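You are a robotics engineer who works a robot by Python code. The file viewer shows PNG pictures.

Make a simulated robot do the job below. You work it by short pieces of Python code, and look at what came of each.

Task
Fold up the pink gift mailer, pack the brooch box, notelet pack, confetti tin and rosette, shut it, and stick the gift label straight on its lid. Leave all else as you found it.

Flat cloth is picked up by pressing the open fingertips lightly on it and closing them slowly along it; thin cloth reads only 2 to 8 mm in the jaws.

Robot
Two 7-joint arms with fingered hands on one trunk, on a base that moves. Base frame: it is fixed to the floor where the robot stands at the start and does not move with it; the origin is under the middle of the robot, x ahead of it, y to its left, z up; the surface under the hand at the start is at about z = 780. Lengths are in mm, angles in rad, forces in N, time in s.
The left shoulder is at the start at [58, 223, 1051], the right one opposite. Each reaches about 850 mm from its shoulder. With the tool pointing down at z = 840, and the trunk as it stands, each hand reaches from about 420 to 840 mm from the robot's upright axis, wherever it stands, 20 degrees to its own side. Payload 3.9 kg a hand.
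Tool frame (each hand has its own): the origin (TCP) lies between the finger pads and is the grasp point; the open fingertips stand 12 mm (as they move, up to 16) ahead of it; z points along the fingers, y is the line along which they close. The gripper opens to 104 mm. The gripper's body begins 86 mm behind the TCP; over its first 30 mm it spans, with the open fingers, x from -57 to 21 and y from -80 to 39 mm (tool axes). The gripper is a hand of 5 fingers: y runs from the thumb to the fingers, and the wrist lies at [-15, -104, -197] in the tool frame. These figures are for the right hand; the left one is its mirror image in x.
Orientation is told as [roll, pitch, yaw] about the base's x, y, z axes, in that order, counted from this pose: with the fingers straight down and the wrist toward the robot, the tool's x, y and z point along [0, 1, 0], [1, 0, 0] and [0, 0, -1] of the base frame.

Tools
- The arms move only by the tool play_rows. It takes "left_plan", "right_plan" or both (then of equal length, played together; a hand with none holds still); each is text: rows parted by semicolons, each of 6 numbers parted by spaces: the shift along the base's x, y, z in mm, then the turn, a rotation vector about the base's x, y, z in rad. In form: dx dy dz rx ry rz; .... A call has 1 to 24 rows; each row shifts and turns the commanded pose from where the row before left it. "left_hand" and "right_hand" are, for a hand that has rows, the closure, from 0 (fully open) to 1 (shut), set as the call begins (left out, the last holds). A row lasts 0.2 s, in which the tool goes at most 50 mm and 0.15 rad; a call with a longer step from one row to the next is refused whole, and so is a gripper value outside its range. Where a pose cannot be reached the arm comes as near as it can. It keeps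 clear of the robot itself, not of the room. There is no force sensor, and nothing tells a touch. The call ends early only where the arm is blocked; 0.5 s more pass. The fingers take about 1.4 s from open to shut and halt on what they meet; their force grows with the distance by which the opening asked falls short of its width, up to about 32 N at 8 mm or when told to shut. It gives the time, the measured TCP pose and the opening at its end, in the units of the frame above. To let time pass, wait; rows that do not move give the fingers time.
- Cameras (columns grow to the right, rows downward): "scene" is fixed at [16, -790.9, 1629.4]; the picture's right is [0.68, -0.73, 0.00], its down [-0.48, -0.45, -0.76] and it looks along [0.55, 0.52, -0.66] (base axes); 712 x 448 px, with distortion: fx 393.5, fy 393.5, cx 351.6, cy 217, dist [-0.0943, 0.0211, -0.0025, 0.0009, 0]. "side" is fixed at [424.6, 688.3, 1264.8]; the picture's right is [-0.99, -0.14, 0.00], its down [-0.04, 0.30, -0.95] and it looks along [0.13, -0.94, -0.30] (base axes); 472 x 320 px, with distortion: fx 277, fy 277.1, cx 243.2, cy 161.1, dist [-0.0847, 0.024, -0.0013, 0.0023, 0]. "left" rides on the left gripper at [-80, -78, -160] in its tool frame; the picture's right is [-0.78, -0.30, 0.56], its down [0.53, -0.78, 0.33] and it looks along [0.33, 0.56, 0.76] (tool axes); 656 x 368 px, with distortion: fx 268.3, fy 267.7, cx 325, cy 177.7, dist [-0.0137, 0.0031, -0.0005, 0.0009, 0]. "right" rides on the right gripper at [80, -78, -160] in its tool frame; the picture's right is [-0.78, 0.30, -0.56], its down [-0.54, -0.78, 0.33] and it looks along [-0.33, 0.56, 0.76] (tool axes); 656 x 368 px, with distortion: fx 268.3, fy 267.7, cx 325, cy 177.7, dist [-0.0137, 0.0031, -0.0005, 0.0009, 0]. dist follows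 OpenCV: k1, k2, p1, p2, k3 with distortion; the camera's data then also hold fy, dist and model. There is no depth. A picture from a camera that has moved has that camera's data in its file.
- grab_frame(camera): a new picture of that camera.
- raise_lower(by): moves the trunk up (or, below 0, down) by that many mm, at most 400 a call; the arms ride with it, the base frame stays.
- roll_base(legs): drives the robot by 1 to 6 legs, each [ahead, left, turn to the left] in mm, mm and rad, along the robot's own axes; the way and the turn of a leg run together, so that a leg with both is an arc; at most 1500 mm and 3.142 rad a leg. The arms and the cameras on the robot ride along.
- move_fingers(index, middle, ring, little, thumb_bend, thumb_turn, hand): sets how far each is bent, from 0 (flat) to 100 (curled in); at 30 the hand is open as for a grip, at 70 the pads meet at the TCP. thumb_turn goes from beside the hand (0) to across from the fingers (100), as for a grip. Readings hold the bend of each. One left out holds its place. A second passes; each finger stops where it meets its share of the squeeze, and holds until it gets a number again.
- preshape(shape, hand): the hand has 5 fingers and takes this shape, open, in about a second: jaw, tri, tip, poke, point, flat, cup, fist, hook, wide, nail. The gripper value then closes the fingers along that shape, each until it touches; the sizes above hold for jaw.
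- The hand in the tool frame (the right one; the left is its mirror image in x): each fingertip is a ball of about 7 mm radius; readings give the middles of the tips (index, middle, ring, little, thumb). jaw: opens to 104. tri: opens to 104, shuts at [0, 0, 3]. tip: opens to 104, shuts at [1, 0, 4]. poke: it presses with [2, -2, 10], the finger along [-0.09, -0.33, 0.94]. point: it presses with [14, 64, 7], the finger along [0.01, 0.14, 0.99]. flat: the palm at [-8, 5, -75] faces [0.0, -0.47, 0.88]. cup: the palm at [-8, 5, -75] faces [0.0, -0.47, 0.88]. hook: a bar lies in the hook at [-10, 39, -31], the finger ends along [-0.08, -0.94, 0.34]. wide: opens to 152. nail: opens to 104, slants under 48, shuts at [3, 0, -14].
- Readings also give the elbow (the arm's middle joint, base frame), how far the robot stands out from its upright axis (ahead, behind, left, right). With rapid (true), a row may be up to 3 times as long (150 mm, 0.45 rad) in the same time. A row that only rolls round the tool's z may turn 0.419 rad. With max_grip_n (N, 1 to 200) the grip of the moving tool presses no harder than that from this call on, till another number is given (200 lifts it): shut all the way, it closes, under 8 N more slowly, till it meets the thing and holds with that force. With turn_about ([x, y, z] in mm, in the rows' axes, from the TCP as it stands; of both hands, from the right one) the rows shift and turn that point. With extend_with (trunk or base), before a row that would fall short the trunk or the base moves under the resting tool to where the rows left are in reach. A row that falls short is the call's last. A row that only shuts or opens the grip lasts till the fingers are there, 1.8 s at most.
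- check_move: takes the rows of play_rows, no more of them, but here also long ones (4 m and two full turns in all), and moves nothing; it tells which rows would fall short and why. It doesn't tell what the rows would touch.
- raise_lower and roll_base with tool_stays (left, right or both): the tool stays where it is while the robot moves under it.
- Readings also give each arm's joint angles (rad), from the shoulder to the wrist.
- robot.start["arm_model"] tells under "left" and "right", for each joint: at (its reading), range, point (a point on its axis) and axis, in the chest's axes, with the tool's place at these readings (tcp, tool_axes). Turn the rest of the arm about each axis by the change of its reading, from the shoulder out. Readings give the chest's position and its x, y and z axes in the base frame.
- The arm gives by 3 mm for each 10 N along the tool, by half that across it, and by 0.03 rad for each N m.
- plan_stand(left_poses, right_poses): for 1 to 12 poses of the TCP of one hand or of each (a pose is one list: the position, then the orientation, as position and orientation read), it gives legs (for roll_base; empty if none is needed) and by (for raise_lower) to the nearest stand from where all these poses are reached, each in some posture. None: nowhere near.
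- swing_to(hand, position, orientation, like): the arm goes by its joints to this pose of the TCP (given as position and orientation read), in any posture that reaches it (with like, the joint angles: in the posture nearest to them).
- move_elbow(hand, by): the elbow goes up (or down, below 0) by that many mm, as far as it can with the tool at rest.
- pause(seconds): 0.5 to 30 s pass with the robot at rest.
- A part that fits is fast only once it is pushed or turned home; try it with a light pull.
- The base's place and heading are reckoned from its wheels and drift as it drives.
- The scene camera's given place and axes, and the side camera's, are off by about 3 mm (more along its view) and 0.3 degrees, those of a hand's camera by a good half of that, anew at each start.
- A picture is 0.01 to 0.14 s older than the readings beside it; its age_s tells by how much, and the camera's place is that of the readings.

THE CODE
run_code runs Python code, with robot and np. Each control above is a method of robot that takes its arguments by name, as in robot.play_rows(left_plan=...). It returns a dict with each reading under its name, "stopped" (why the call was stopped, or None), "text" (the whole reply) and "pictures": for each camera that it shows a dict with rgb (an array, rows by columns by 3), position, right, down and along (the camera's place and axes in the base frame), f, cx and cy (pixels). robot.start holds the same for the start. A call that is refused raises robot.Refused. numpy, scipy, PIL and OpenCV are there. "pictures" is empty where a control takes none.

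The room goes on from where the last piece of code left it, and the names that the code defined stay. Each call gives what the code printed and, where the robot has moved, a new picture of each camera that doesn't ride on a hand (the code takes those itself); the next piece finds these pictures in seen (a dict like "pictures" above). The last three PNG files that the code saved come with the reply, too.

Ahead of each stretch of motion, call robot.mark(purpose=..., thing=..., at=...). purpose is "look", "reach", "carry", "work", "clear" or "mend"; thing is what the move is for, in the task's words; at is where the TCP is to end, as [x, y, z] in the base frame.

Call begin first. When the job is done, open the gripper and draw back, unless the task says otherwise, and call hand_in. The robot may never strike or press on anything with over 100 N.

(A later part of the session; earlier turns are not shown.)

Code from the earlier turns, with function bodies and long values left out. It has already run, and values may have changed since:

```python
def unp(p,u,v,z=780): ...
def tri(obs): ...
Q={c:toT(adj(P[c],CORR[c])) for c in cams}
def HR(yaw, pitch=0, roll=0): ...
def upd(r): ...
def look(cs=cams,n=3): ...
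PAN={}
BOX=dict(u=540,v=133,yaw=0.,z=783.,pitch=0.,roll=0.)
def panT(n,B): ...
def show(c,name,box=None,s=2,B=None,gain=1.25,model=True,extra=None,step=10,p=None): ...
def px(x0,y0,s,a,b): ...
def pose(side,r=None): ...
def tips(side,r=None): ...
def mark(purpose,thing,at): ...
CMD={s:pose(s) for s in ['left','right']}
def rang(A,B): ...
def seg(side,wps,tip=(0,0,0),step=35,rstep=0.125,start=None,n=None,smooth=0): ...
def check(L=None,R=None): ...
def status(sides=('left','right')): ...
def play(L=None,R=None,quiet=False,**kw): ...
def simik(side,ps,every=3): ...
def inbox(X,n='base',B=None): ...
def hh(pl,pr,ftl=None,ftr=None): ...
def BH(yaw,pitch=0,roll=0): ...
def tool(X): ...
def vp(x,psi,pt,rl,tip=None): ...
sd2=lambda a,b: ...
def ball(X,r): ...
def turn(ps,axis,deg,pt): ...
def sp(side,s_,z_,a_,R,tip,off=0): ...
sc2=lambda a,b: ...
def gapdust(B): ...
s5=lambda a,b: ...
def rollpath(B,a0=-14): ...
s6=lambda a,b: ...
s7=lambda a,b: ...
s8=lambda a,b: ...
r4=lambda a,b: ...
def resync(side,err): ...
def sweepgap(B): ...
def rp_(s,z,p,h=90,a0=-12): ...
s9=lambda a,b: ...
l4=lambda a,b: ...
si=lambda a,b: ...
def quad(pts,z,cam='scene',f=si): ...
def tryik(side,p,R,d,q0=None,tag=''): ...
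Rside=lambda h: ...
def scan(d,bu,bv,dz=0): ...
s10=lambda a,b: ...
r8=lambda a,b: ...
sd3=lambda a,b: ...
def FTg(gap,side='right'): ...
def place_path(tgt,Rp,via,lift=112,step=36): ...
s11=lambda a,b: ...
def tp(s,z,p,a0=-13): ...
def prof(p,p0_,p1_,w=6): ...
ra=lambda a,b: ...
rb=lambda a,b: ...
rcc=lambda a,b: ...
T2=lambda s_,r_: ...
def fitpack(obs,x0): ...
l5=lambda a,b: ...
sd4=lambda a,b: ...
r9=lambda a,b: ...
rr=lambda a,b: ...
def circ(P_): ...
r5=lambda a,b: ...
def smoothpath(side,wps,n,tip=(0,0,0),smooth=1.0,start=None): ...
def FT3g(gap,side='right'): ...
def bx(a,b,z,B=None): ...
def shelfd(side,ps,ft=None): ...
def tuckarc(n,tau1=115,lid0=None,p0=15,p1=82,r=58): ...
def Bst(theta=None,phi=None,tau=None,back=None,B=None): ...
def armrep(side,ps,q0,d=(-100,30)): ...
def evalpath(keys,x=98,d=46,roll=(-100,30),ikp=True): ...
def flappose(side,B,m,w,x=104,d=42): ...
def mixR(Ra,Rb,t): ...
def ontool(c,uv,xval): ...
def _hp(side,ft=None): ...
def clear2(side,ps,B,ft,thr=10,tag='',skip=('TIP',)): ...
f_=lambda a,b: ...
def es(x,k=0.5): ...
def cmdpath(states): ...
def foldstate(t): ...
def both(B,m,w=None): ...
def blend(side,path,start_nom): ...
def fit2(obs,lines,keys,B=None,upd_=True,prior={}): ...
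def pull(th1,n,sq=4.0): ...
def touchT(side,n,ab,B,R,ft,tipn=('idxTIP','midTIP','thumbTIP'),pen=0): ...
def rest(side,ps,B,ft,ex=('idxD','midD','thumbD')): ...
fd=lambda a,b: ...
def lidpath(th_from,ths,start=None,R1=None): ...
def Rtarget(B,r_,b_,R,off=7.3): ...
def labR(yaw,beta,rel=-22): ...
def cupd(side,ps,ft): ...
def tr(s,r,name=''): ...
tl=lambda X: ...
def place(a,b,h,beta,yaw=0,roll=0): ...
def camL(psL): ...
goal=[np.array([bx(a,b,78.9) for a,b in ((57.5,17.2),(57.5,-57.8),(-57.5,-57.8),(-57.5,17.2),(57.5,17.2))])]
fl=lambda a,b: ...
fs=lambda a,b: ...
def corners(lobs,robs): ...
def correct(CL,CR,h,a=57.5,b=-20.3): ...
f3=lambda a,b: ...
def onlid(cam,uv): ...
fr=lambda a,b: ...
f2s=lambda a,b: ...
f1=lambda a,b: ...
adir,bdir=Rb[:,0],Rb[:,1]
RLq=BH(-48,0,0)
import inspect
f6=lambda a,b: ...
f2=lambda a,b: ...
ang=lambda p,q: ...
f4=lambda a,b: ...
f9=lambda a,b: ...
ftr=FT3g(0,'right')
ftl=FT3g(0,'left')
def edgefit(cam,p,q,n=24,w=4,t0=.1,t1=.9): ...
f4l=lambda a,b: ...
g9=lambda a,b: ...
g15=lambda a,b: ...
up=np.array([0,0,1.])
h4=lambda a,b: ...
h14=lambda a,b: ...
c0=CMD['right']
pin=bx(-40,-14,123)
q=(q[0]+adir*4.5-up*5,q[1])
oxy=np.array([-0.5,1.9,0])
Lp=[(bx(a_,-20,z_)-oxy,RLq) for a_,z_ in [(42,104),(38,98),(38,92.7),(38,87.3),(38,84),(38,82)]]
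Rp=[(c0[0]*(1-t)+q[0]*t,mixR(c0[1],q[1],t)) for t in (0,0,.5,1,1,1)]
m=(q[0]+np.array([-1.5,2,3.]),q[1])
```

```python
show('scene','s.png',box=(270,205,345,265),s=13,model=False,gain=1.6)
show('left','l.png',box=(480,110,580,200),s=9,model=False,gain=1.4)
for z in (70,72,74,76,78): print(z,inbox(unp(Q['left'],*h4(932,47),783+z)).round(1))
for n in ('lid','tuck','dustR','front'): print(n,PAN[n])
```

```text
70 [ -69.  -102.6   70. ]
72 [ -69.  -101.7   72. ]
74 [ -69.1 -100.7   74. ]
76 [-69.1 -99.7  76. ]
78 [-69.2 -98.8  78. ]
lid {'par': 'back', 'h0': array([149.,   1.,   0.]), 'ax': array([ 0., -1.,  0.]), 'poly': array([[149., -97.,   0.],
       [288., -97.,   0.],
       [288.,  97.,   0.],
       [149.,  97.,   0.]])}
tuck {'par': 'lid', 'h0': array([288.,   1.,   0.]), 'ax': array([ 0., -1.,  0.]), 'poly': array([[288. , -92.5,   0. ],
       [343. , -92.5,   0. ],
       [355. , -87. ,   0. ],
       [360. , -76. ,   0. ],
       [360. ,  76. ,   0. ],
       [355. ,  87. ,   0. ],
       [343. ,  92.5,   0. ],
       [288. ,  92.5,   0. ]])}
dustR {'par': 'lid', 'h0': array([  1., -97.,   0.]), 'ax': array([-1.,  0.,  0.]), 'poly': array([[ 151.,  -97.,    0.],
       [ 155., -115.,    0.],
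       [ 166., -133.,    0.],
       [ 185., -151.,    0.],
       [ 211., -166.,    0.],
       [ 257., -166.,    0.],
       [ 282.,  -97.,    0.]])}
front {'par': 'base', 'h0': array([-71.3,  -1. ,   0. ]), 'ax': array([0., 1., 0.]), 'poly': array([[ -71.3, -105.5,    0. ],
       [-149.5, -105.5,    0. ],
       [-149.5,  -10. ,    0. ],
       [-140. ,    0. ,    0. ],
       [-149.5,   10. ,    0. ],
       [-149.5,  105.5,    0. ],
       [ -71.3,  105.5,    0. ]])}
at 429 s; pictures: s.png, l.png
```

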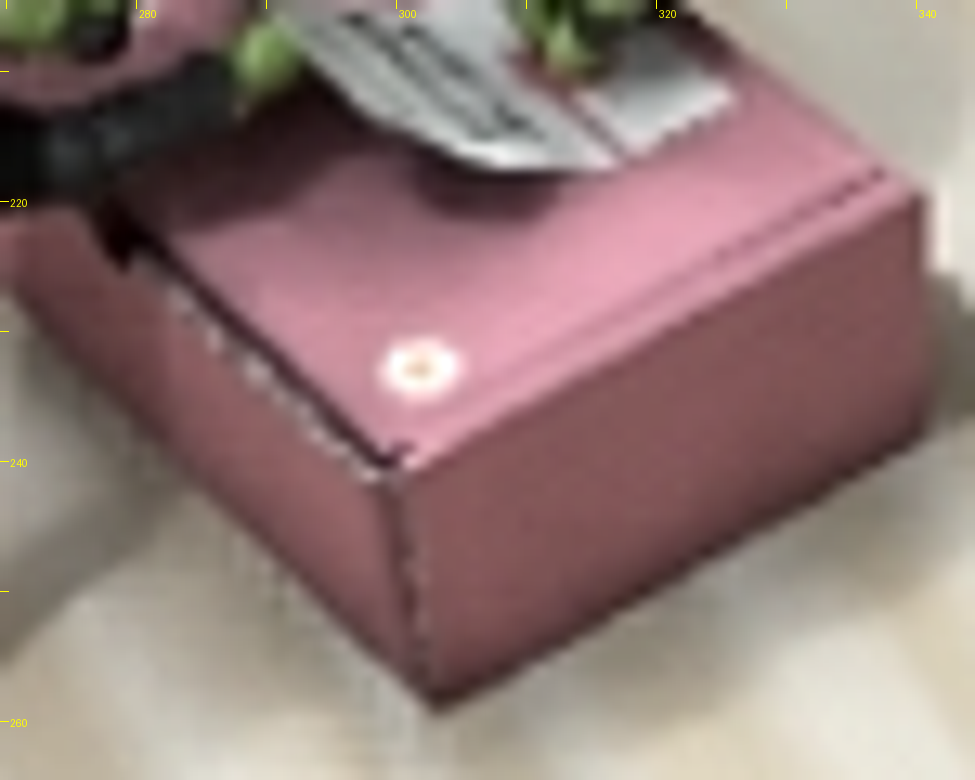

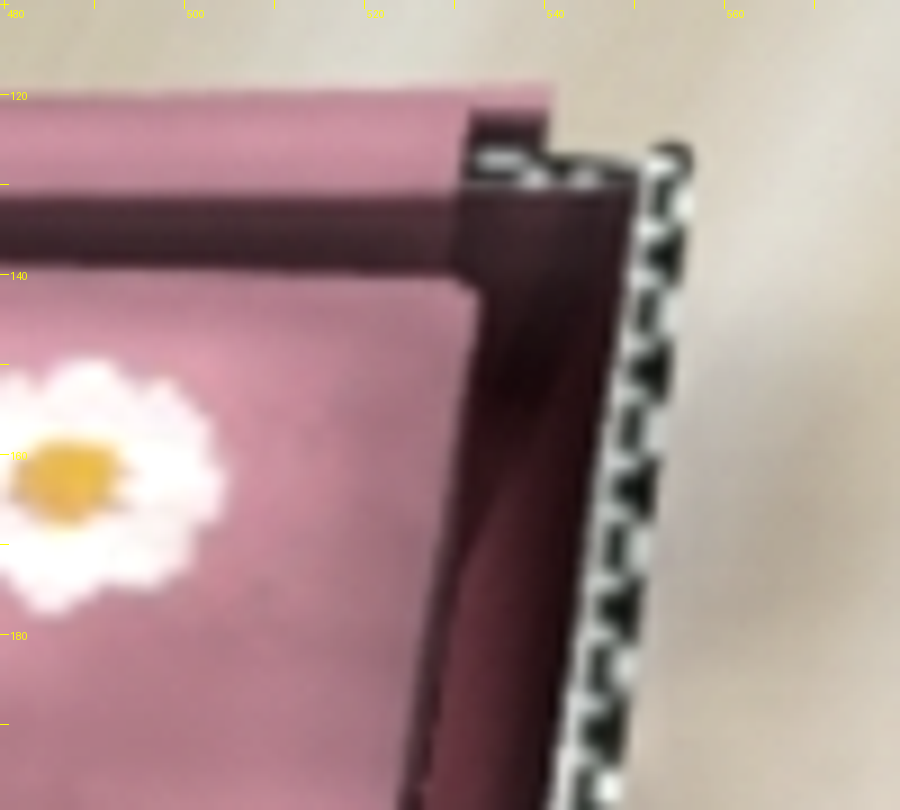

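```python
c0=CMD['right']; th=bx(-36.2,-12.4,110.5)
w1=turn(c0,adir,10,th); w1=(w1[0]-adir*16,w1[1])
w2=turn(c0,adir,18,th); w2=(w2[0]-adir*42+up*3,w2[1])
w3=turn(turn(c0,adir,18,th),up,18,th); w3=(w3[0]-adir*105-bdir*70+up*32,w3[1])
Rp=[(c0[0]*.7+w1[0]*.3,mixR(c0[1],w1[1],.35)),w1,((w1[0]+w2[0])/2,mixR(w1[1],w2[1],.6)),w2]
Rq=seg('right',[w3],step=26,start=w2)
ftRo=(np.array(tips('right'))-pose('right')[0])@pose('right')[1]
for g in Rp+Rq:
    m=(g[0]+np.array([-.8,1.7,1.7]),g[1]); tt=ftRo@m[1].T+m[0]
    print(inbox(tt[4]).round(0),inbox(tt[0]).round(0),hh(pose('left'),m,ftl,ftRo),'cam',inbox(m[0]+m[1]@np.array([80,-78,-160.])).round(0),end=' '); clear2('right',m,BOX,ftRo,10)
for b_ in (-46,-21,4): print(b_,hh((bx(-35,b_+8,89),RLq),w3,ftl,FT3g(60,'right')))
check(None,Rp+Rq)
```

```text
[-41. -12. 110.] [-28.   7. 119.] thumbB-midTIP 15 cam [-218.   40.   50.]  | front:thumbB 6o
[-52. -12. 110.] [-40.   6. 121.] thumbB-midTIP 27 cam [-229.   47.   56.]  | 
[-65. -12. 112.] [-53.   6. 124.] thumbB-midTIP 39 cam [-242.   51.   62.]  | 
[-78. -12. 113.] [-66.   5. 126.] thumbB-midTIP 52 cam [-255.   54.   67.]  | 
[-94. -29. 120.] [-83. -12. 133.] cam-midP 49 cam [-275.   22.   75.]  | 
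[-110.  -47.  128.] [-100.  -28.  141.] cam-midP 47 cam [-294.  -10.   82.]  | 
[-125.  -64.  135.] [-117.  -45.  148.] cam-midP 53 cam [-312.  -42.   89.]  | 
[-141.  -82.  142.] [-134.  -62.  155.] cam-midP 66 cam [-329.  -74.   96.]  | 
-46 cam-midP 21
-21 cam-midP 36
4 cam-midP 56
every row is in reach
right fingertips at the last pose, as now bent (base frame): [[451.0, -81.0, 939.0], [456.0, -95.0, 950.0], [384.0, -120.0, 962.0], [381.0, -130.0, 968.0], [442.0, -100.0, 926.0]]
at 429 s; pictures: scene, side
```

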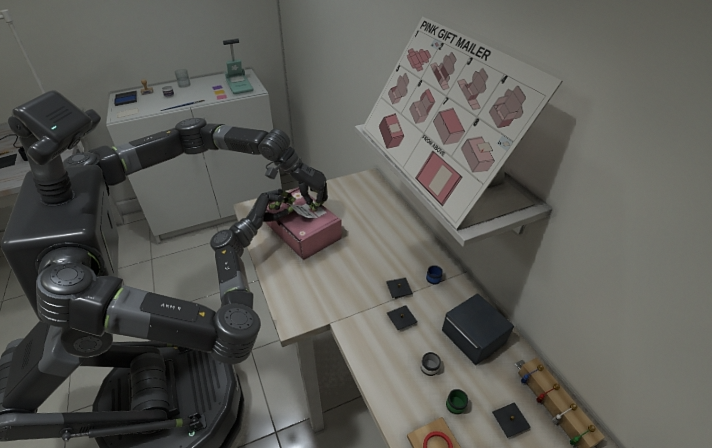

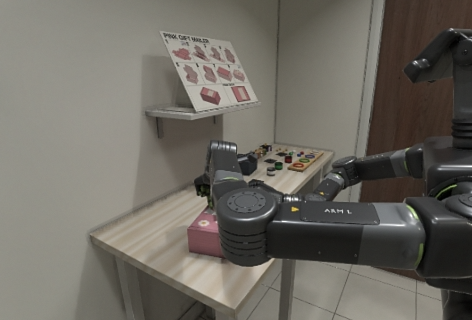

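```python
mark('clear','gift label',Rp[-1][0])
play(R=Rp)
look(['left','right','scene'],3)
show('left','l.png',box=(300,130,560,368),s=4,model=False,extra=[goal] if isinstance(goal,np.ndarray) else goal)
show('right','r.png',box=(180,150,420,368),s=4,model=False,gain=1.6)
show('scene','s.png',box=(265,175,345,245),s=12,model=False)
```

```text
left tcp [594.8 180.7 872.9] [-32.3   0.5  -0.2] err [-1.6 -0.3  7.9] [-0.4 -0.3 -0. ] q [ 1.68  0.42 -1.42  1.31  1.27 -1.06  0.36] gap 0.0 bend [71.0, 71.0, 100.0, 100.0, 70.0, 100.0]
   tips [[592.7, 170.6, 868.8], [601.1, 186.9, 869.8], [604.0, 205.5, 939.6], [610.2, 215.6, 943.7], [592.0, 182.4, 869.7]]
right tcp [481.  163.5 904.8] [ 67.1  54.9 -56.7] err [-1.3  2.3  3.5] [ 0.   0.2 -0.1] q [ 1.18  0.47 -1.56  2.05 -0.8  -1.17  1.14] gap 14.8 bend [58.0, 58.0, 100.0, 100.0, 65.0, 100.0]
   tips [[488.7, 182.3, 916.2], [495.6, 166.7, 923.4], [424.7, 134.4, 934.4], [422.3, 123.9, 940.1], [481.4, 159.2, 896.9]]
at 430 s; pictures: scene, side, l.png, r.png, s.png
```

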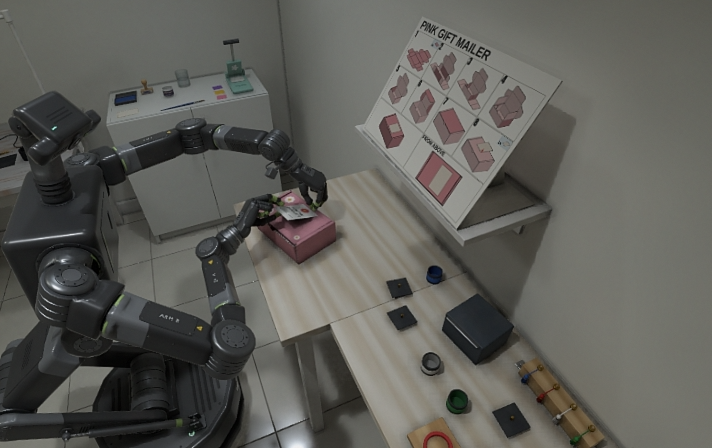

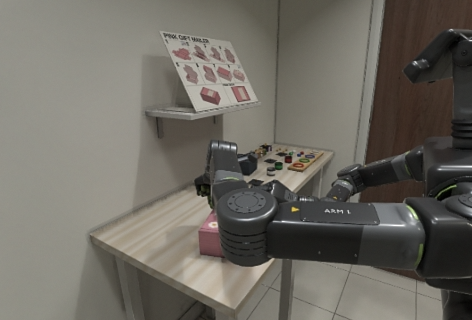

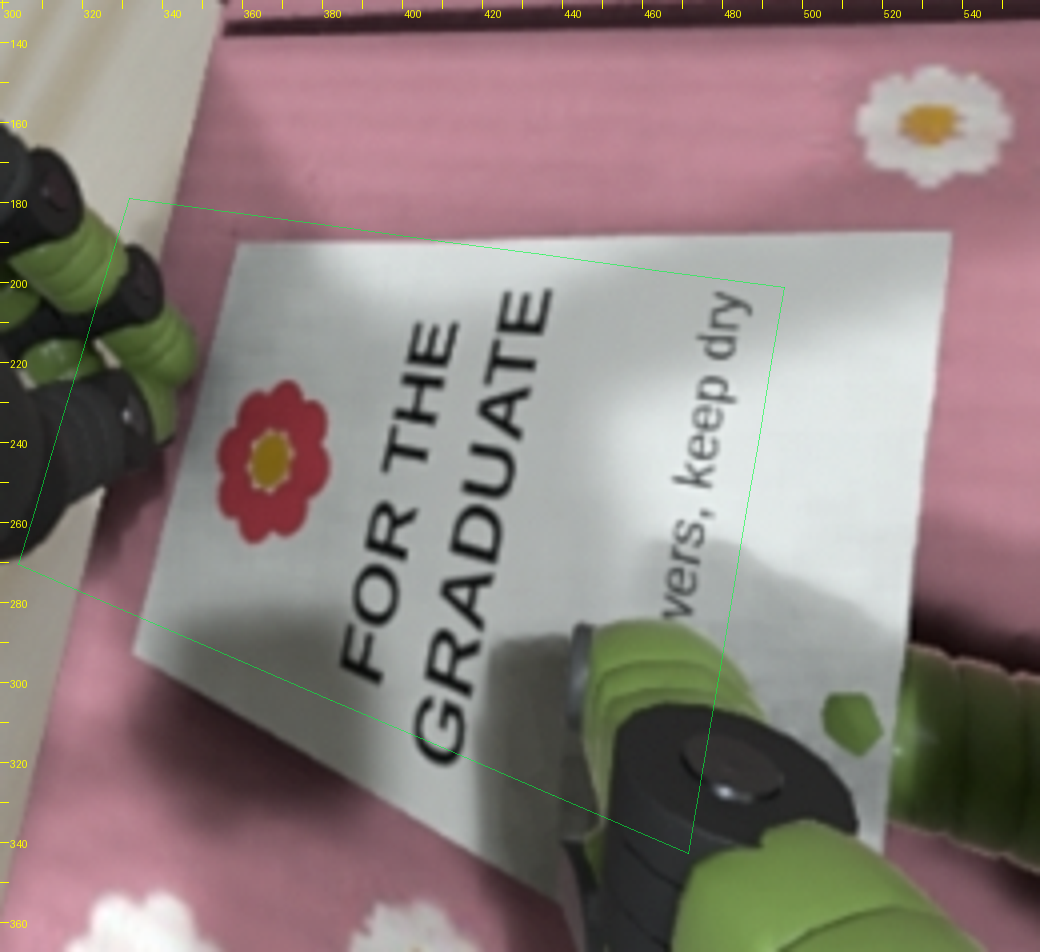

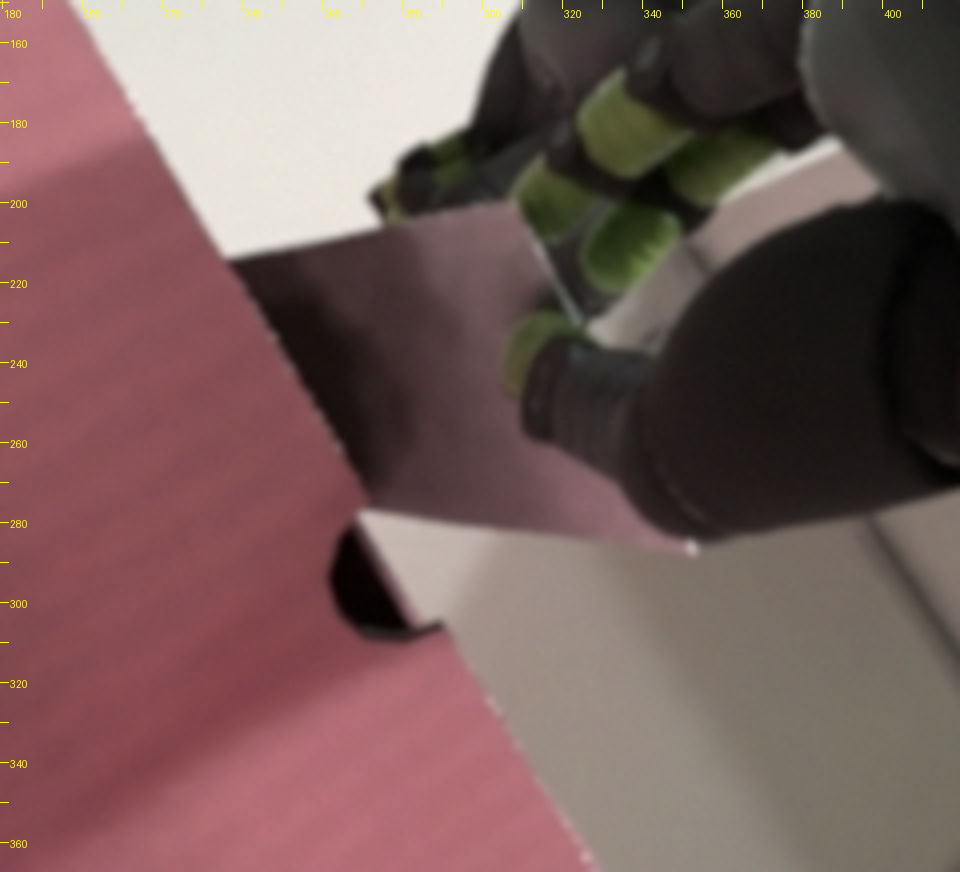

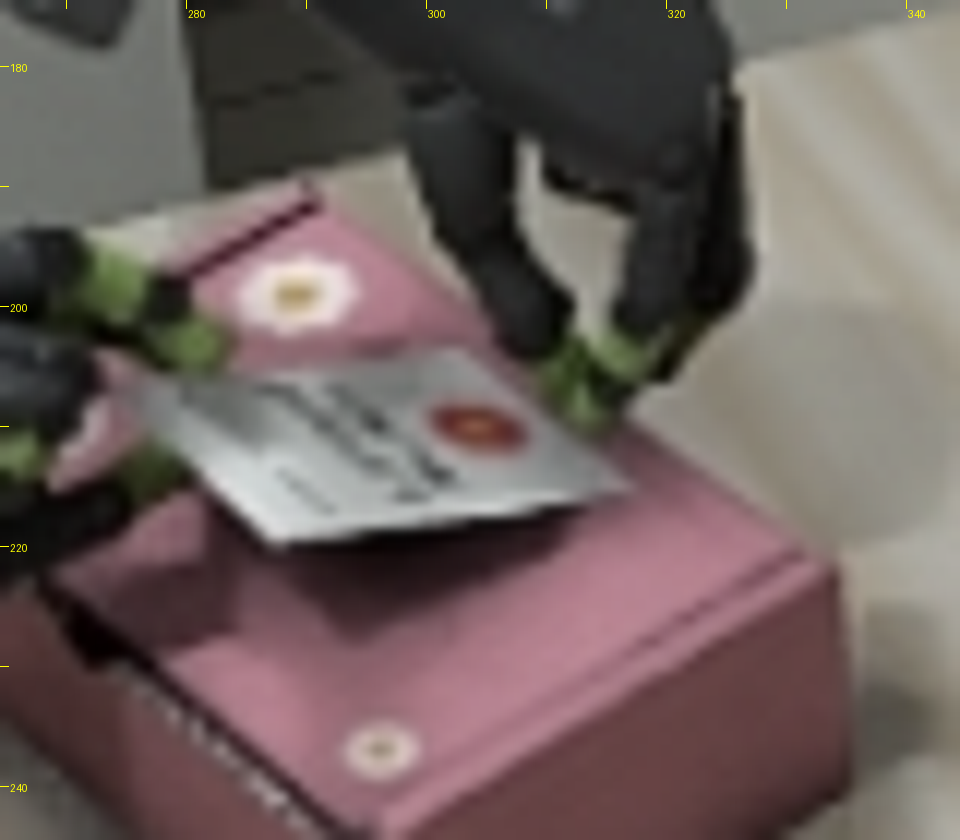

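```python
show('left','l.png',s=2,model=False)
show('scene','s.png',box=(245,175,345,270),s=10,model=False,gain=1.6)
look(['side'],3)
show('side','d.png',box=(180,190,280,280),s=9,model=False)
```

```text
at 430 s; pictures: l.png, s.png, d.png
```

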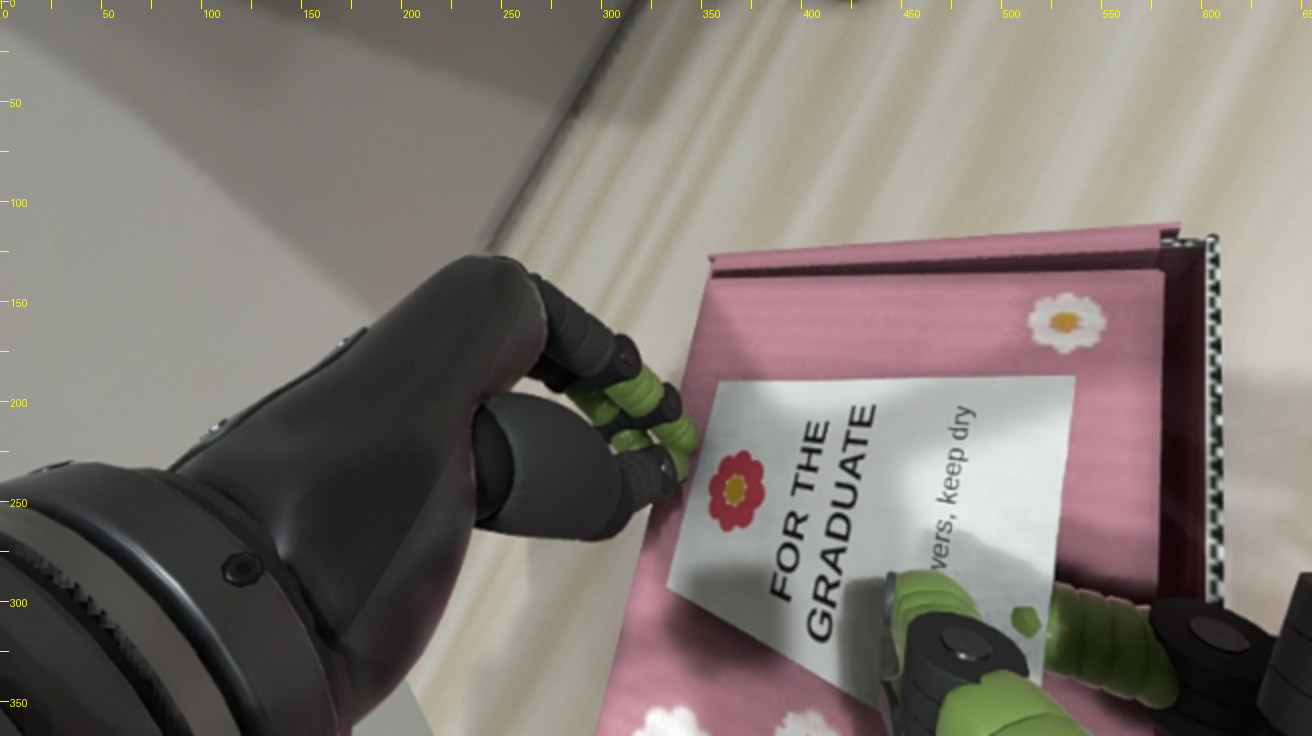

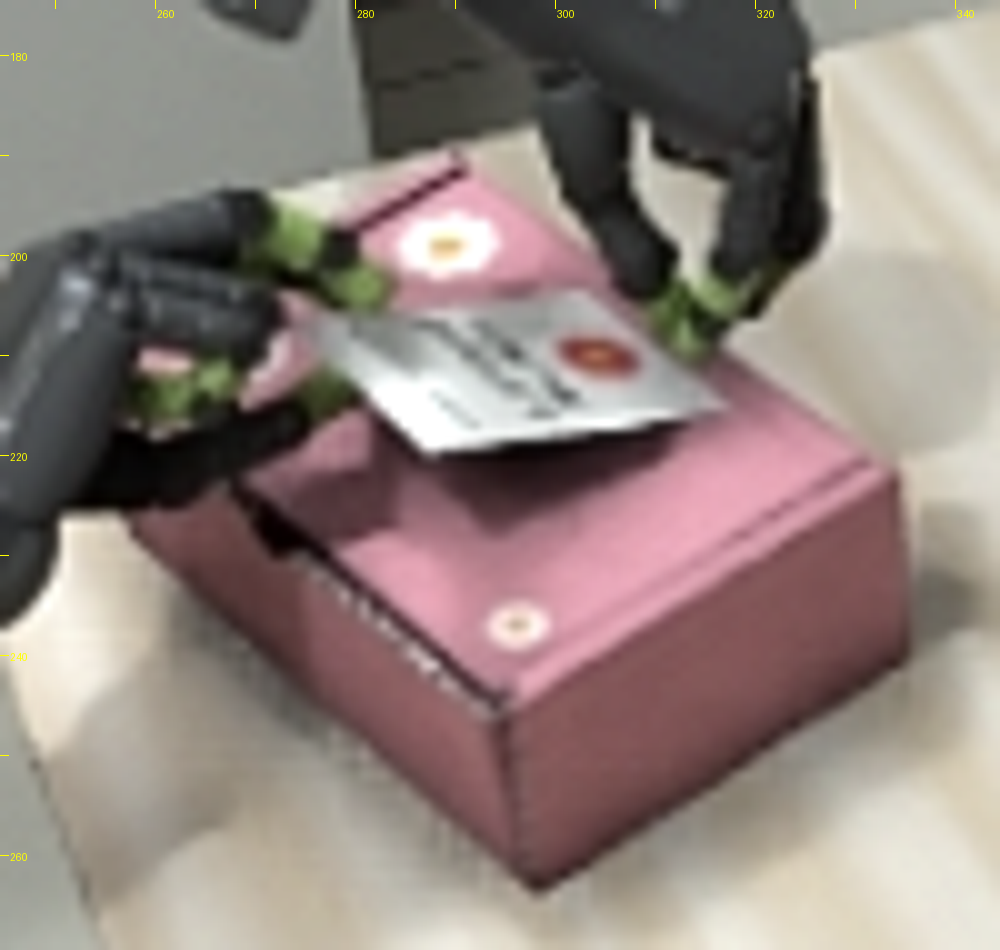

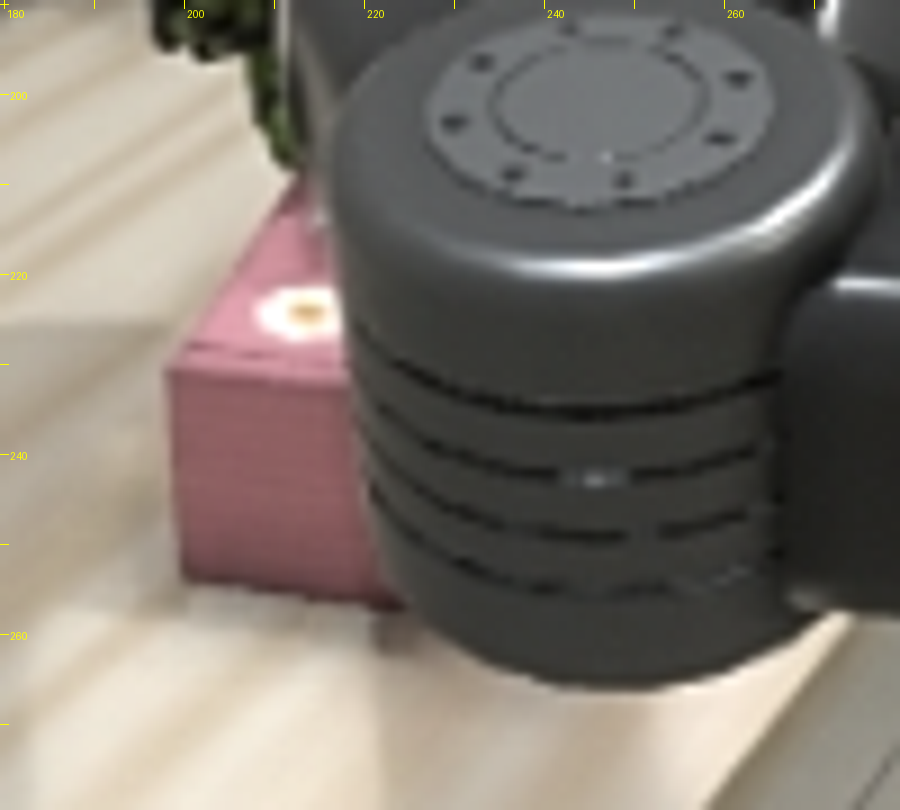

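```python
print('back',edgefit('left',f2(710,282),f2(682,385),w=3),edgefit('left',f2(648,520),f2(597,730),w=3))
print('lidR',edgefit('left',f2(715,278),f2(1155,270),w=2))
print('front',edgefit('left',f2(1163,280),f2(1160,530),w=2))
print('daisy',onlid('left',f2(1066,322)),'corner',onlid('left',f2(712,279)))
k4=lambda a,b: px(300,130,4,a,b); k12=lambda a,b: px(265,175,12,a,b)
FRx,res=tri([(Q['left'],*k4(238,242)),(Q['scene'],*k12(636,487))]); print('FR',inbox(FRx).round(1),res,onlid('left',k4(238,242)))
FLx,res=tri([(Q['left'],*k4(133,655)),(Q['scene'],*k12(458,345))]); print('FL',inbox(FLx).round(1),res,onlid('left',k4(133,655)))
NRx,res=tri([(Q['left'],*k4(952,232)),(Q['right'],*f4(697,550))]); print('NR',inbox(NRx).round(1),res)
NRy,res=tri([(Q['left'],*k4(952,232)),(Q['scene'],*k12(278,545))]); print('NR',inbox(NRy).round(1),res)
NLx,res=tri([(Q['scene'],*k12(128,372)),(Q['right'],*f4(508,200))]); print('NL',inbox(NLx).round(1),res)
print(np.linalg.norm(FRx-FLx),np.linalg.norm(FRx-NRx),np.linalg.norm(NLx-NRx))
for t in tips('right'): print(inbox(t).round(1))
for t in tips('left'): print(inbox(t).round(1))
```

```text
back (array([ 47.37014675, -73.82852166]), np.float64(94.148019499454), np.float64(0.06734215960300412)) (array([39.73899262, 37.96584354]), np.float64(93.83376231458647), np.float64(0.11534621927475881))
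lidR (array([ -32.49260505, -103.27641877]), np.float64(-176.22662524791286), np.float64(0.08587685025631576))
front (array([-92.71036022, -70.26787134]), np.float64(94.06597842859122), np.float64(0.049103818712563044))
daisy [-71.242256   -90.13469721] corner [ 46.59453031 -97.86355026]
FR [ 28.3 -55.4  80.2] [array([0.3, 0.1]), array([ 0.1, -0.1])] [ 29.81477492 -55.90874087]
FL [24.9 19.4 81.3] [array([-0.2, -0.1]), array([-0.,  0.])] [26.57846767 20.06623869]
NR [-75.2 -59.4 122.8] [array([ 0.3, -0.3]), array([-0.2, -0.1])]
NR [-75.5 -59.6 121.4] [array([1.3, 0.6]), array([ 0.2, -0. ])]
NL [-71.   15.8 124.3] [array([0., 0.]), array([ 0. , -0.1])]
74.88162458552722 111.94329486379736 75.34549456891162
[-65.3   8.5 133.2]
[-62.9  -8.4 140.4]
[-139.9  -20.3  151.4]
[-145.1  -29.8  157.1]
[-78.6 -11.8 113.9]
[ 31.6 -30.9  85.8]
[ 44.1 -17.5  86.8]
[ 51.9  -0.3 156.6]
[ 60.6   7.7 160.7]
[ 34.2 -19.3  86.7]
at 430 s; pictures: none, as the robot has not moved
```

```python
cT=bx(-26.6,-3.0,0); BOX.update(u=round(float(cT[0]),1),v=round(float(cT[1]),1),yaw=round(BOX['yaw']+3.5,1))
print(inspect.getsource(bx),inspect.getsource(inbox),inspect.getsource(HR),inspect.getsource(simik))
```

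```text
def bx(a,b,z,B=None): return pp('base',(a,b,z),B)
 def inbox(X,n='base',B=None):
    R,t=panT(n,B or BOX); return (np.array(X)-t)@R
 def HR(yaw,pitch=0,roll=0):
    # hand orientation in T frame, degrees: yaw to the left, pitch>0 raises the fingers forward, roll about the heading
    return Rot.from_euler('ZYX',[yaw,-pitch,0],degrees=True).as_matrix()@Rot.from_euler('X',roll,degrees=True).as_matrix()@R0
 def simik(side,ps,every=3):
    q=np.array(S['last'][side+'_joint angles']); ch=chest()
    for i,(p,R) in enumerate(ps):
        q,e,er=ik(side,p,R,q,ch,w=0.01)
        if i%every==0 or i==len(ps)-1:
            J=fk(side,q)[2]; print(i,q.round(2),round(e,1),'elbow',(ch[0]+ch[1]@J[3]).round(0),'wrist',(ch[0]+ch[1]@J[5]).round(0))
at 430 s; pictures: none, as the robot has not moved
```

```python
Rb=panT('base',BOX)[0]; adir=Rb[:,0].copy(); bdir=Rb[:,1].copy()
goal=np.array([bx(a_,b_,79-(69-a_)*.021) for a_,b_ in [(57,17.5),(57,-57.5),(-58,-57.5),(-58,17.5),(57,17.5)]])
pR,RR=pose('right'); ftRo=(np.array(tips('right'))-pR)@RR; thT=np.array(tips('right'))[4]
print('thumb',inbox(thT).round(1),'tool',ftRo.round(1).tolist()); print((Rb.T@RR).round(2))
def Rpose(pitch,a,z,b=None,meas=True):
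    X=bx(a,inbox(thT)[1] if b is None else b,z); c=(pR,RR) if meas else CMD['right']
    q=turn(c,bdir,pitch,thT); return (q[0]+X-thT,q[1])
Rs=[Rpose(0,-52.4,113.9),Rpose(20,-50.5,102),Rpose(45,-58,90),Rpose(60,-63,87)]
for g in Rs:
    tt=ftRo@g[1].T+g[0]; print(inbox(tt[0]).round(0),inbox(tt[1]).round(0),inbox(tt[4]).round(0),end=' '); clear2('right',g,BOX,ftRo,14)
for yaw in (-48,-70,-90,-110):
  for pit in (0,20):
    R_=BH(yaw,pit,0)
    print(yaw,pit,[[hh((bx(a_,b_,89),R_),g,ftl,ftRo) for g in Rs[1:]] for a_,b_ in [(38,-20),(0,-20)]])
```

```text
thumb [-52.5  -5.5 113.9] tool [[8.6, 21.0, 5.4], [-9.7, 20.2, 8.3], [-25.3, -3.7, -65.1], [-36.3, -5.1, -70.1], [0.1, -8.6, 2.5]]
[[ 0.05  0.38  0.92]
 [ 0.88  0.43 -0.23]
 [-0.48  0.82 -0.32]]
[-38.  14. 133.] [-36.  -3. 140.] [-52.  -6. 114.]  | 
[-30.  14. 115.] [-26.  -3. 121.] [-51.  -6. 102.]  | 
[-34.  14.  93.] [-28.  -3.  97.] [-58.  -6.  90.]  | front:thumbD 13i; lid:idxTIP 10o; lid:thumbTIP 6o; tuck:thumbD 11i
[-39.  14.  84.] [-32.  -3.  86.] [-63.  -6.  87.]  | front:thumbD 10i; lid:idxTIP 1o; lid:midTIP 3o; lid:thumbTIP 3o; tuck:thumbTIP 5i
-48 0 [['thumbB-midP 14', 'thumbB-midP 8', 'cam-adapter 7'], ['thumbB-midTIP -17', 'thumbB-ringP -8', 'thumbB-ringP -25']]
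-48 20 [['thumbB-midP -10', 'thumbB-midP -13', 'cam-adapter -15'], ['thumbB-midP -18', 'thumbB-midP -19', 'thumbB-palm -23']]
-70 0 [['thumbB-midP 20', 'thumbB-midP 11', 'thumbB-midP 10'], ['thumbB-midD -16', 'thumbB-midD -14', 'thumbB-midP -14']]
-70 20 [['thumbB-midP 15', 'thumbB-midP 3', 'thumbB-midP 2'], ['thumbB-idxD -17', 'thumbB-idxP -12', 'thumbD-midD -17']]
-90 0 [['thumbB-midP 32', 'thumbB-midP 20', 'thumbB-midP 17'], ['thumbB-midP -6', 'thumbB-midP -15', 'thumbB-midP -13']]
-90 20 [['palm-midP 34', 'thumbB-midD 22', 'thumbB-midP 17'], ['palm-midP -2', 'thumbB-midD -9', 'thumbB-midP -16']]
-110 0 [['idxP-midTIP 43', 'thumbB-midP 31', 'thumbB-midP 28'], ['thumbB-midD 7', 'thumbB-midP -6', 'thumbB-midP -8']]
-110 20 [['idxP-midTIP 41', 'palm-midP 37', 'thumbB-midP 31'], ['palm-midP 7', 'thumbB-midD 2', 'thumbB-midP -6']]
at 430 s; pictures: none, as the robot has not moved
```

```python
cR0=CMD['right']
def Rcmd(pitch,a,z,b=None):
    X=bx(a,inbox(thT)[1] if b is None else b,z); q=turn(cR0,bdir,pitch,thT); return (q[0]+X-thT,q[1])
RL2=BH(-92,0,0); ftl2=FT3g(50,'left')
print(inbox(CMD['left'][0]).round(1),inbox(pose('left')[0]).round(1))
c=CMD['left']
wL=[(c[0]+up*20,c[1]),(bx(52,-8,108),BH(-70)),(bx(40,5,106),RL2)]
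Lp=[(c[0]+up*8,c[1])]+smoothpath('left',[(c[0]+up*22,mixR(c[1],RL2,.08))]+wL[1:],9,start=(c[0]+up*8,c[1]),smooth=.3)
n=len(Lp); ts=[0,0]+[float(0.5-0.5*np.cos(np.pi*k/(n-2))) for k in range(1,n-1)]
Rp=[Rcmd(20*t,-52.5-1.8*t,113.9-11.9*t) for t in ts]
pv=CMD['left']
for l_,r_ in zip(Lp,Rp):
    print(inbox(l_[0]).round(0),round(rang(pv[1],l_[1]),3),hh(l_,r_,ftl2,ftRo)); pv=l_
for g in [Rpose(20,-54.3,102),Rpose(40,-58,95),Rpose(55,-60.5,90)]: print(hh((bx(38,6,89),RL2),g,ftl2,ftRo))
simik('left',Lp); simik('right',Rp+[Rcmd(35,-57,96),Rcmd(45,-59,93),Rcmd(55,-60.5,90)])
check(Lp,Rp)
```

```text
[ 63.3 -22.9  82. ] [ 61.7 -22.6  89.9]
[ 63. -23.  90.] 0.0 thumbB-idxTIP 41
[ 63. -23.  98.] 0.032 thumbB-idxTIP 42
[ 62. -21. 104.] 0.056 thumbB-idxTIP 43
[ 58. -16. 106.] 0.087 thumbB-idxTIP 43
[ 53. -10. 108.] 0.119 thumbB-idxD 46
[ 49.  -5. 108.] 0.119 thumbB-midP 48
[ 45.  -1. 107.] 0.119 thumbB-midP 49
[ 43.   2. 106.] 0.087 thumbB-midP 49
[ 41.   4. 106.] 0.056 thumbB-midP 49
[ 40.   5. 106.] 0.032 palm-midP 48
palm-midP 39
palm-midP 32
thumbB-midP 32
0 [ 1.68  0.41 -1.42  1.29  1.28 -1.07  0.34] 0.0 elbow [ 306.  465. 1037.] wrist [ 516.  249. 1070.]
3 [ 1.68  0.43 -1.37  1.26  1.41 -1.09  0.09] 0.0 elbow [ 304.  471. 1039.] wrist [ 522.  267. 1086.]
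6 [ 1.64  0.44 -1.27  1.19  1.64 -1.18 -0.4 ] 0.0 elbow [ 301.  476. 1028.] wrist [ 538.  296. 1087.]
9 [ 1.63  0.42 -1.24  1.13  1.72 -1.26 -0.63] 0.0 elbow [ 303.  470. 1025.] wrist [ 549.  304. 1086.]
0 [ 1.18  0.48 -1.56  2.04 -0.82 -1.16  1.16] 0.0 elbow [ 255. -227.  895.] wrist [276.  75. 885.]
3 [ 1.2   0.48 -1.55  2.06 -0.73 -1.16  1.12] 0.0 elbow [ 258. -227.  899.] wrist [276.  75. 894.]
6 [ 1.28  0.48 -1.52  2.1  -0.42 -1.19  1.01] 0.0 elbow [ 269. -227.  920.] wrist [278.  76. 930.]
9 [ 1.32  0.47 -1.5   2.11 -0.24 -1.21  0.96] 0.0 elbow [ 276. -225.  933.] wrist [283.  78. 949.]
12 [ 1.54  0.38 -1.37  1.9   0.69 -1.32  0.66] 0.0 elbow [ 307. -195.  996.] wrist [ 348.  100. 1047.]
every row is in reach
left fingertips at the last pose, as now bent (base frame): [[597.0, -35.0, 886.0], [615.0, -36.0, 887.0], [631.0, -30.0, 956.0], [643.0, -32.0, 961.0], [606.0, -29.0, 887.0]]
right fingertips at the last pose, as now bent (base frame): [[531.0, -21.0, 896.0], [534.0, -38.0, 904.0], [464.0, -41.0, 940.0], [461.0, -50.0, 948.0], [509.0, -39.0, 884.0]]
at 430 s; pictures: scene, side
```

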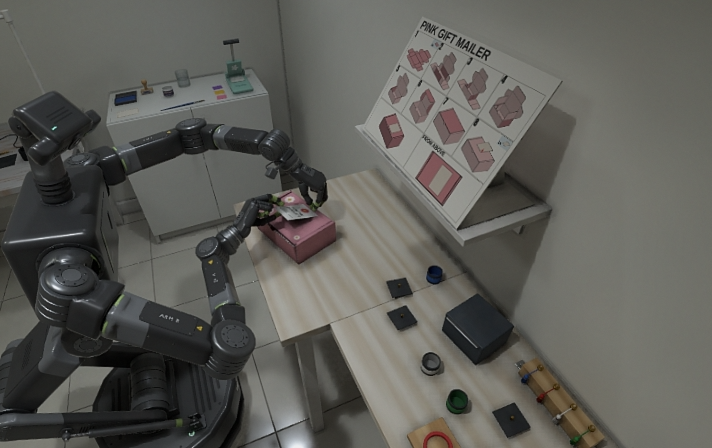

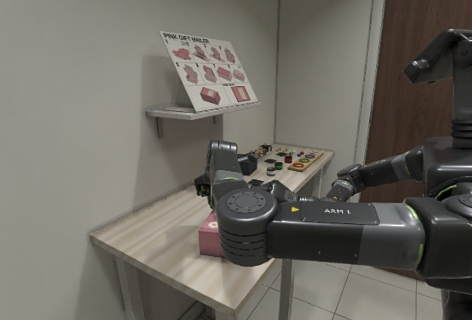

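```python
mark('mend','gift label',Lp[-1][0])
play(L=Lp[:2],quiet=True)
play(L=Lp[2:],R=Rp[2:],left_hand=0.52)
look(['left','right','scene'],3)
show('left','l.png',s=2,model=False,extra=[goal])
show('right','r.png',box=(180,130,420,368),s=4,model=False,gain=1.6,extra=[goal])
show('scene','s.png',box=(255,175,345,255),s=11,model=False)
for t in tips('right'): print(inbox(t).round(1))
for t in tips('left'): print(inbox(t).round(1))
```

```text
left tcp [565.4 200.7 889.5] [-73.    0.3  -0.1] err [0.2 1.2 0.5] [-0.3  0.  -0.2] q [ 1.64  0.44 -1.25  1.16  1.74 -1.25 -0.62] gap 49.8 bend [51.0, 51.0, 95.0, 96.0, 51.0, 100.0]
   tips [[566.1, 167.5, 885.3], [583.2, 173.1, 885.0], [586.8, 215.4, 945.6], [597.5, 218.2, 951.5], [557.1, 232.9, 886.0]]
right tcp [480.1 164.1 890.4] [ 53.1  39.5 -37.5] err [-1.7  3.   1.8] [-0.1  0.3  0.2] q [ 1.32  0.46 -1.49  2.12 -0.22 -1.23  0.93] gap 14.2 bend [58.0, 58.0, 100.0, 100.0, 65.0, 100.0]
   tips [[490.7, 184.0, 896.4], [500.0, 169.2, 902.7], [437.2, 139.4, 939.8], [437.0, 129.7, 947.1], [478.2, 158.9, 884.7]]
[-35.5  14.8 113.4]
[-31.6  -2.2 119.7]
[-100.7   -9.7  156.8]
[-104.   -18.8  164.1]
[-55.5  -4.8 101.7]
[ 30.3 -25.6 102.3]
[ 48.3 -25.9 102. ]
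[ 65.5  12.9 162.6]
[ 76.6  12.  168.5]
[ 43.3  39.1 103. ]
at 433 s; pictures: scene, side, l.png, r.png, s.png
```

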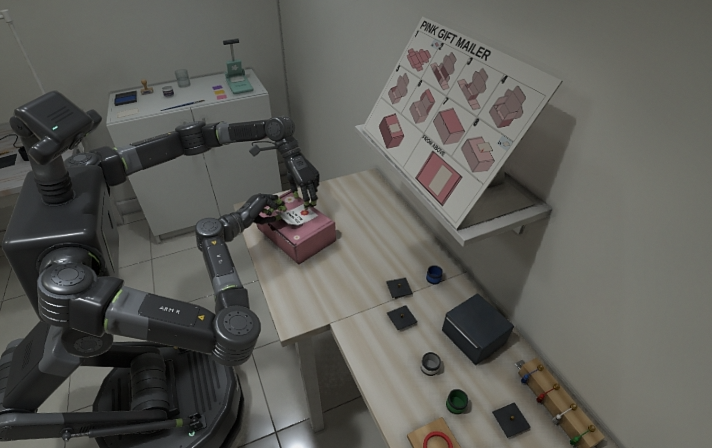

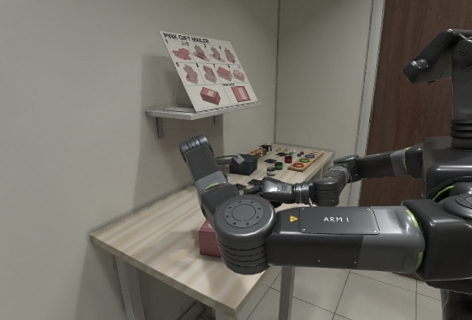

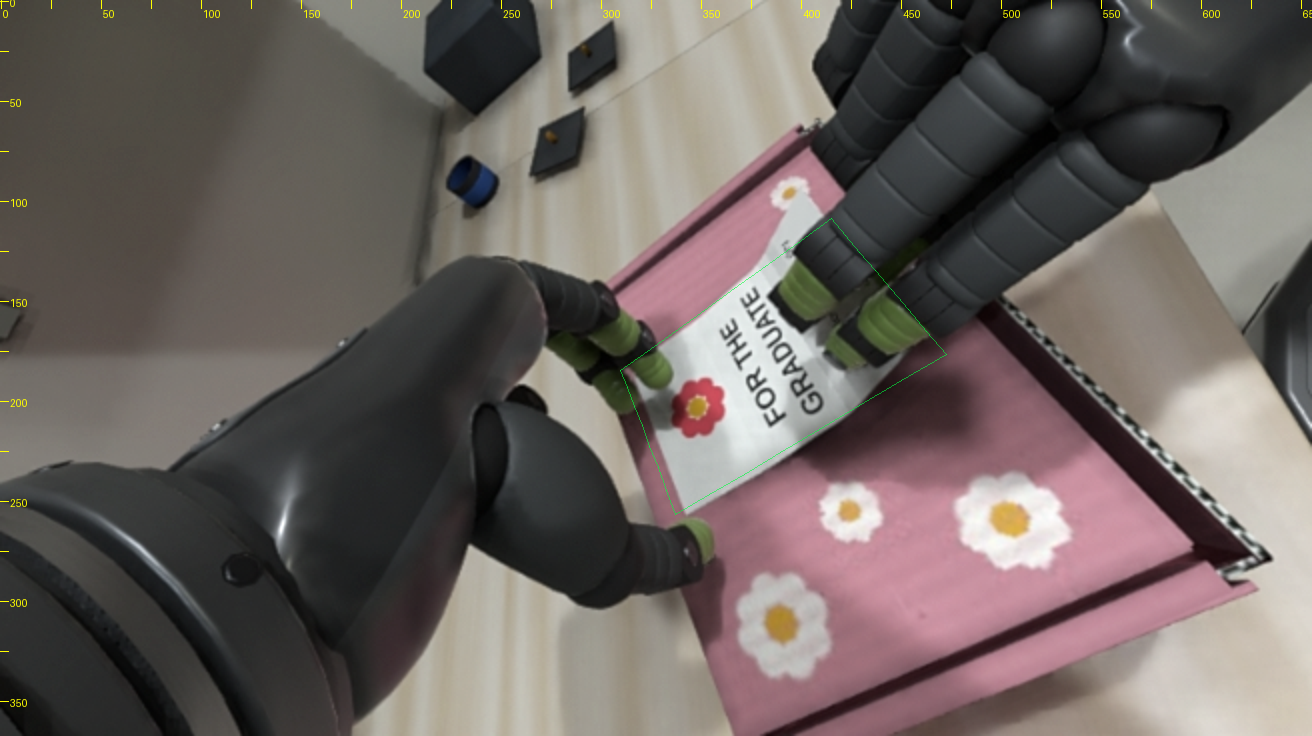

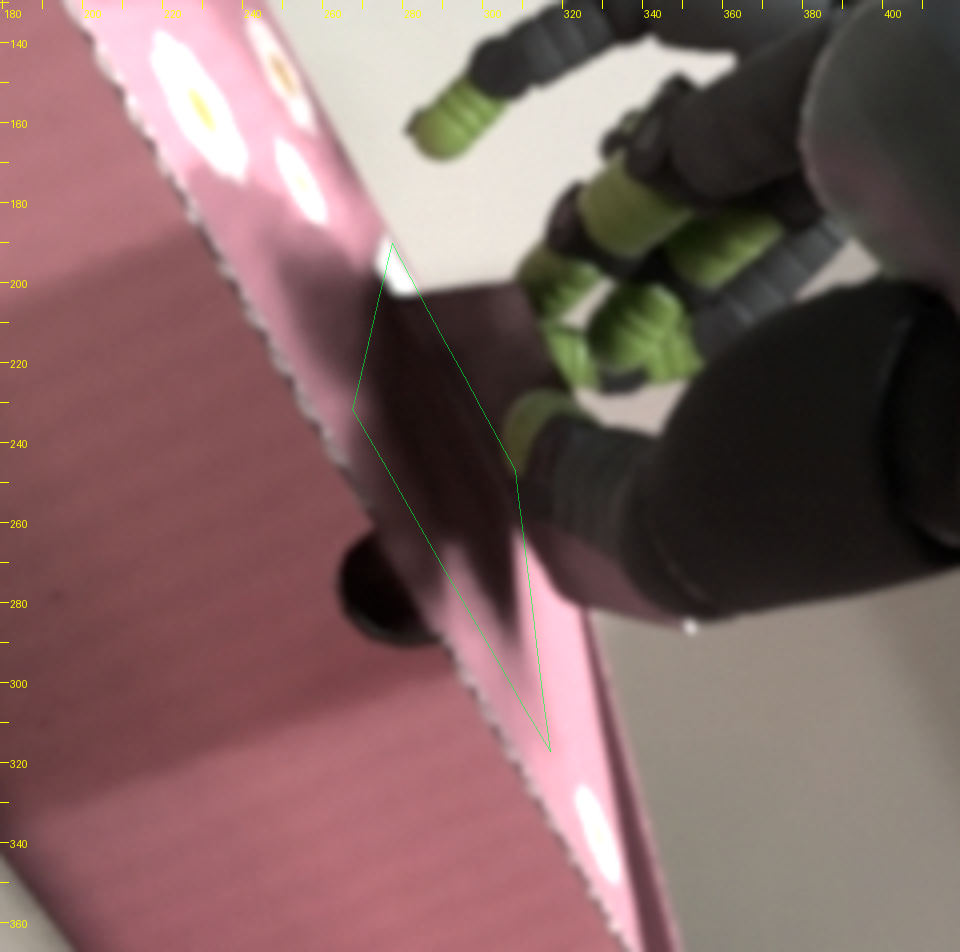

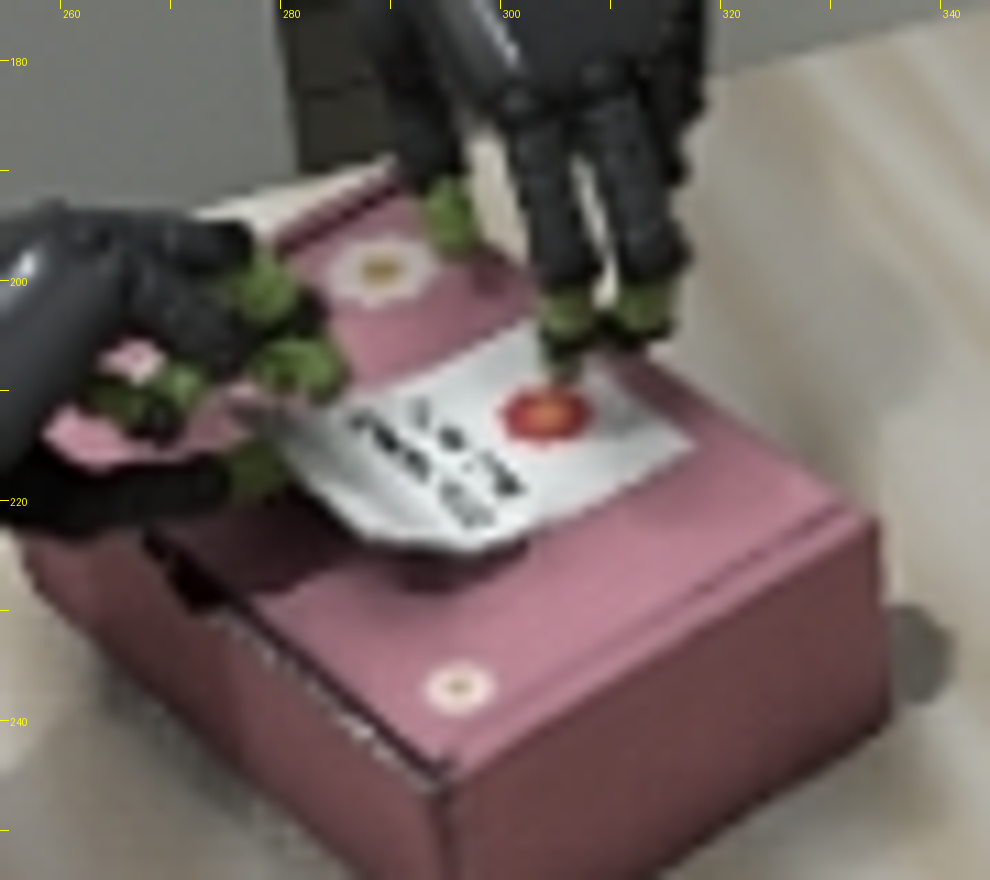

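```python
show('left','l.png',box=(290,80,490,290),s=5,model=False)
m5=lambda a,b: px(290,80,5,a,b)
print('FL',onlid('left',f2(684,513)))
print('far',edgefit('left',f2(645,412),f2(684,513),w=2.5))
print('leftedge',edgefit('left',f2(770,466),f2(684,513),w=2.5))
print('rightedge',edgefit('left',f2(738,282),f2(668,338),w=2.5))
print('back',edgefit('left',f2(625,432),f2(657,520),w=2.5),edgefit('left',f2(687,605),f2(733,730),w=2.5))
print('lidR',edgefit('left',f2(622,298),f2(810,148),w=1.5),'lidL',edgefit('left',f2(760,732),f2(1188,548),w=2))
print('front',edgefit('left',f2(985,322),f2(1190,543),w=2))
NRx,res=tri([(Q['left'],*f2(803,190)),(Q['right'],*px(180,130,4,692,626))]); print('NR',inbox(NRx).round(1),res)
```

```text
FL [53.48267569 18.61692298]
Traceback (most recent call last):
  File "code308", line 5, in <module>
    print('far',edgefit('left',f2(645,412),f2(684,513),w=2.5))
                ~~~~~~~^^^^^^^^^^^^^^^^^^^^^^^^^^^^^^^^^^^^^^
  File "code287", line 8, in edgefit
    c=p+(q-p)*t; s=np.linspace(-w,w,8*w+1); pr=np.mean([map_coordinates(G,[(c+k*d)[1]+s*nn[1],(c+k*d)[0]+s*nn[0]],order=1) for k in(-1,0,1)],0)
                   ~~~~~~~~~~~^^^^^^^^^^^^
TypeError: 'float' object cannot be interpreted as an integer
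at 433 s; pictures: l.png
```

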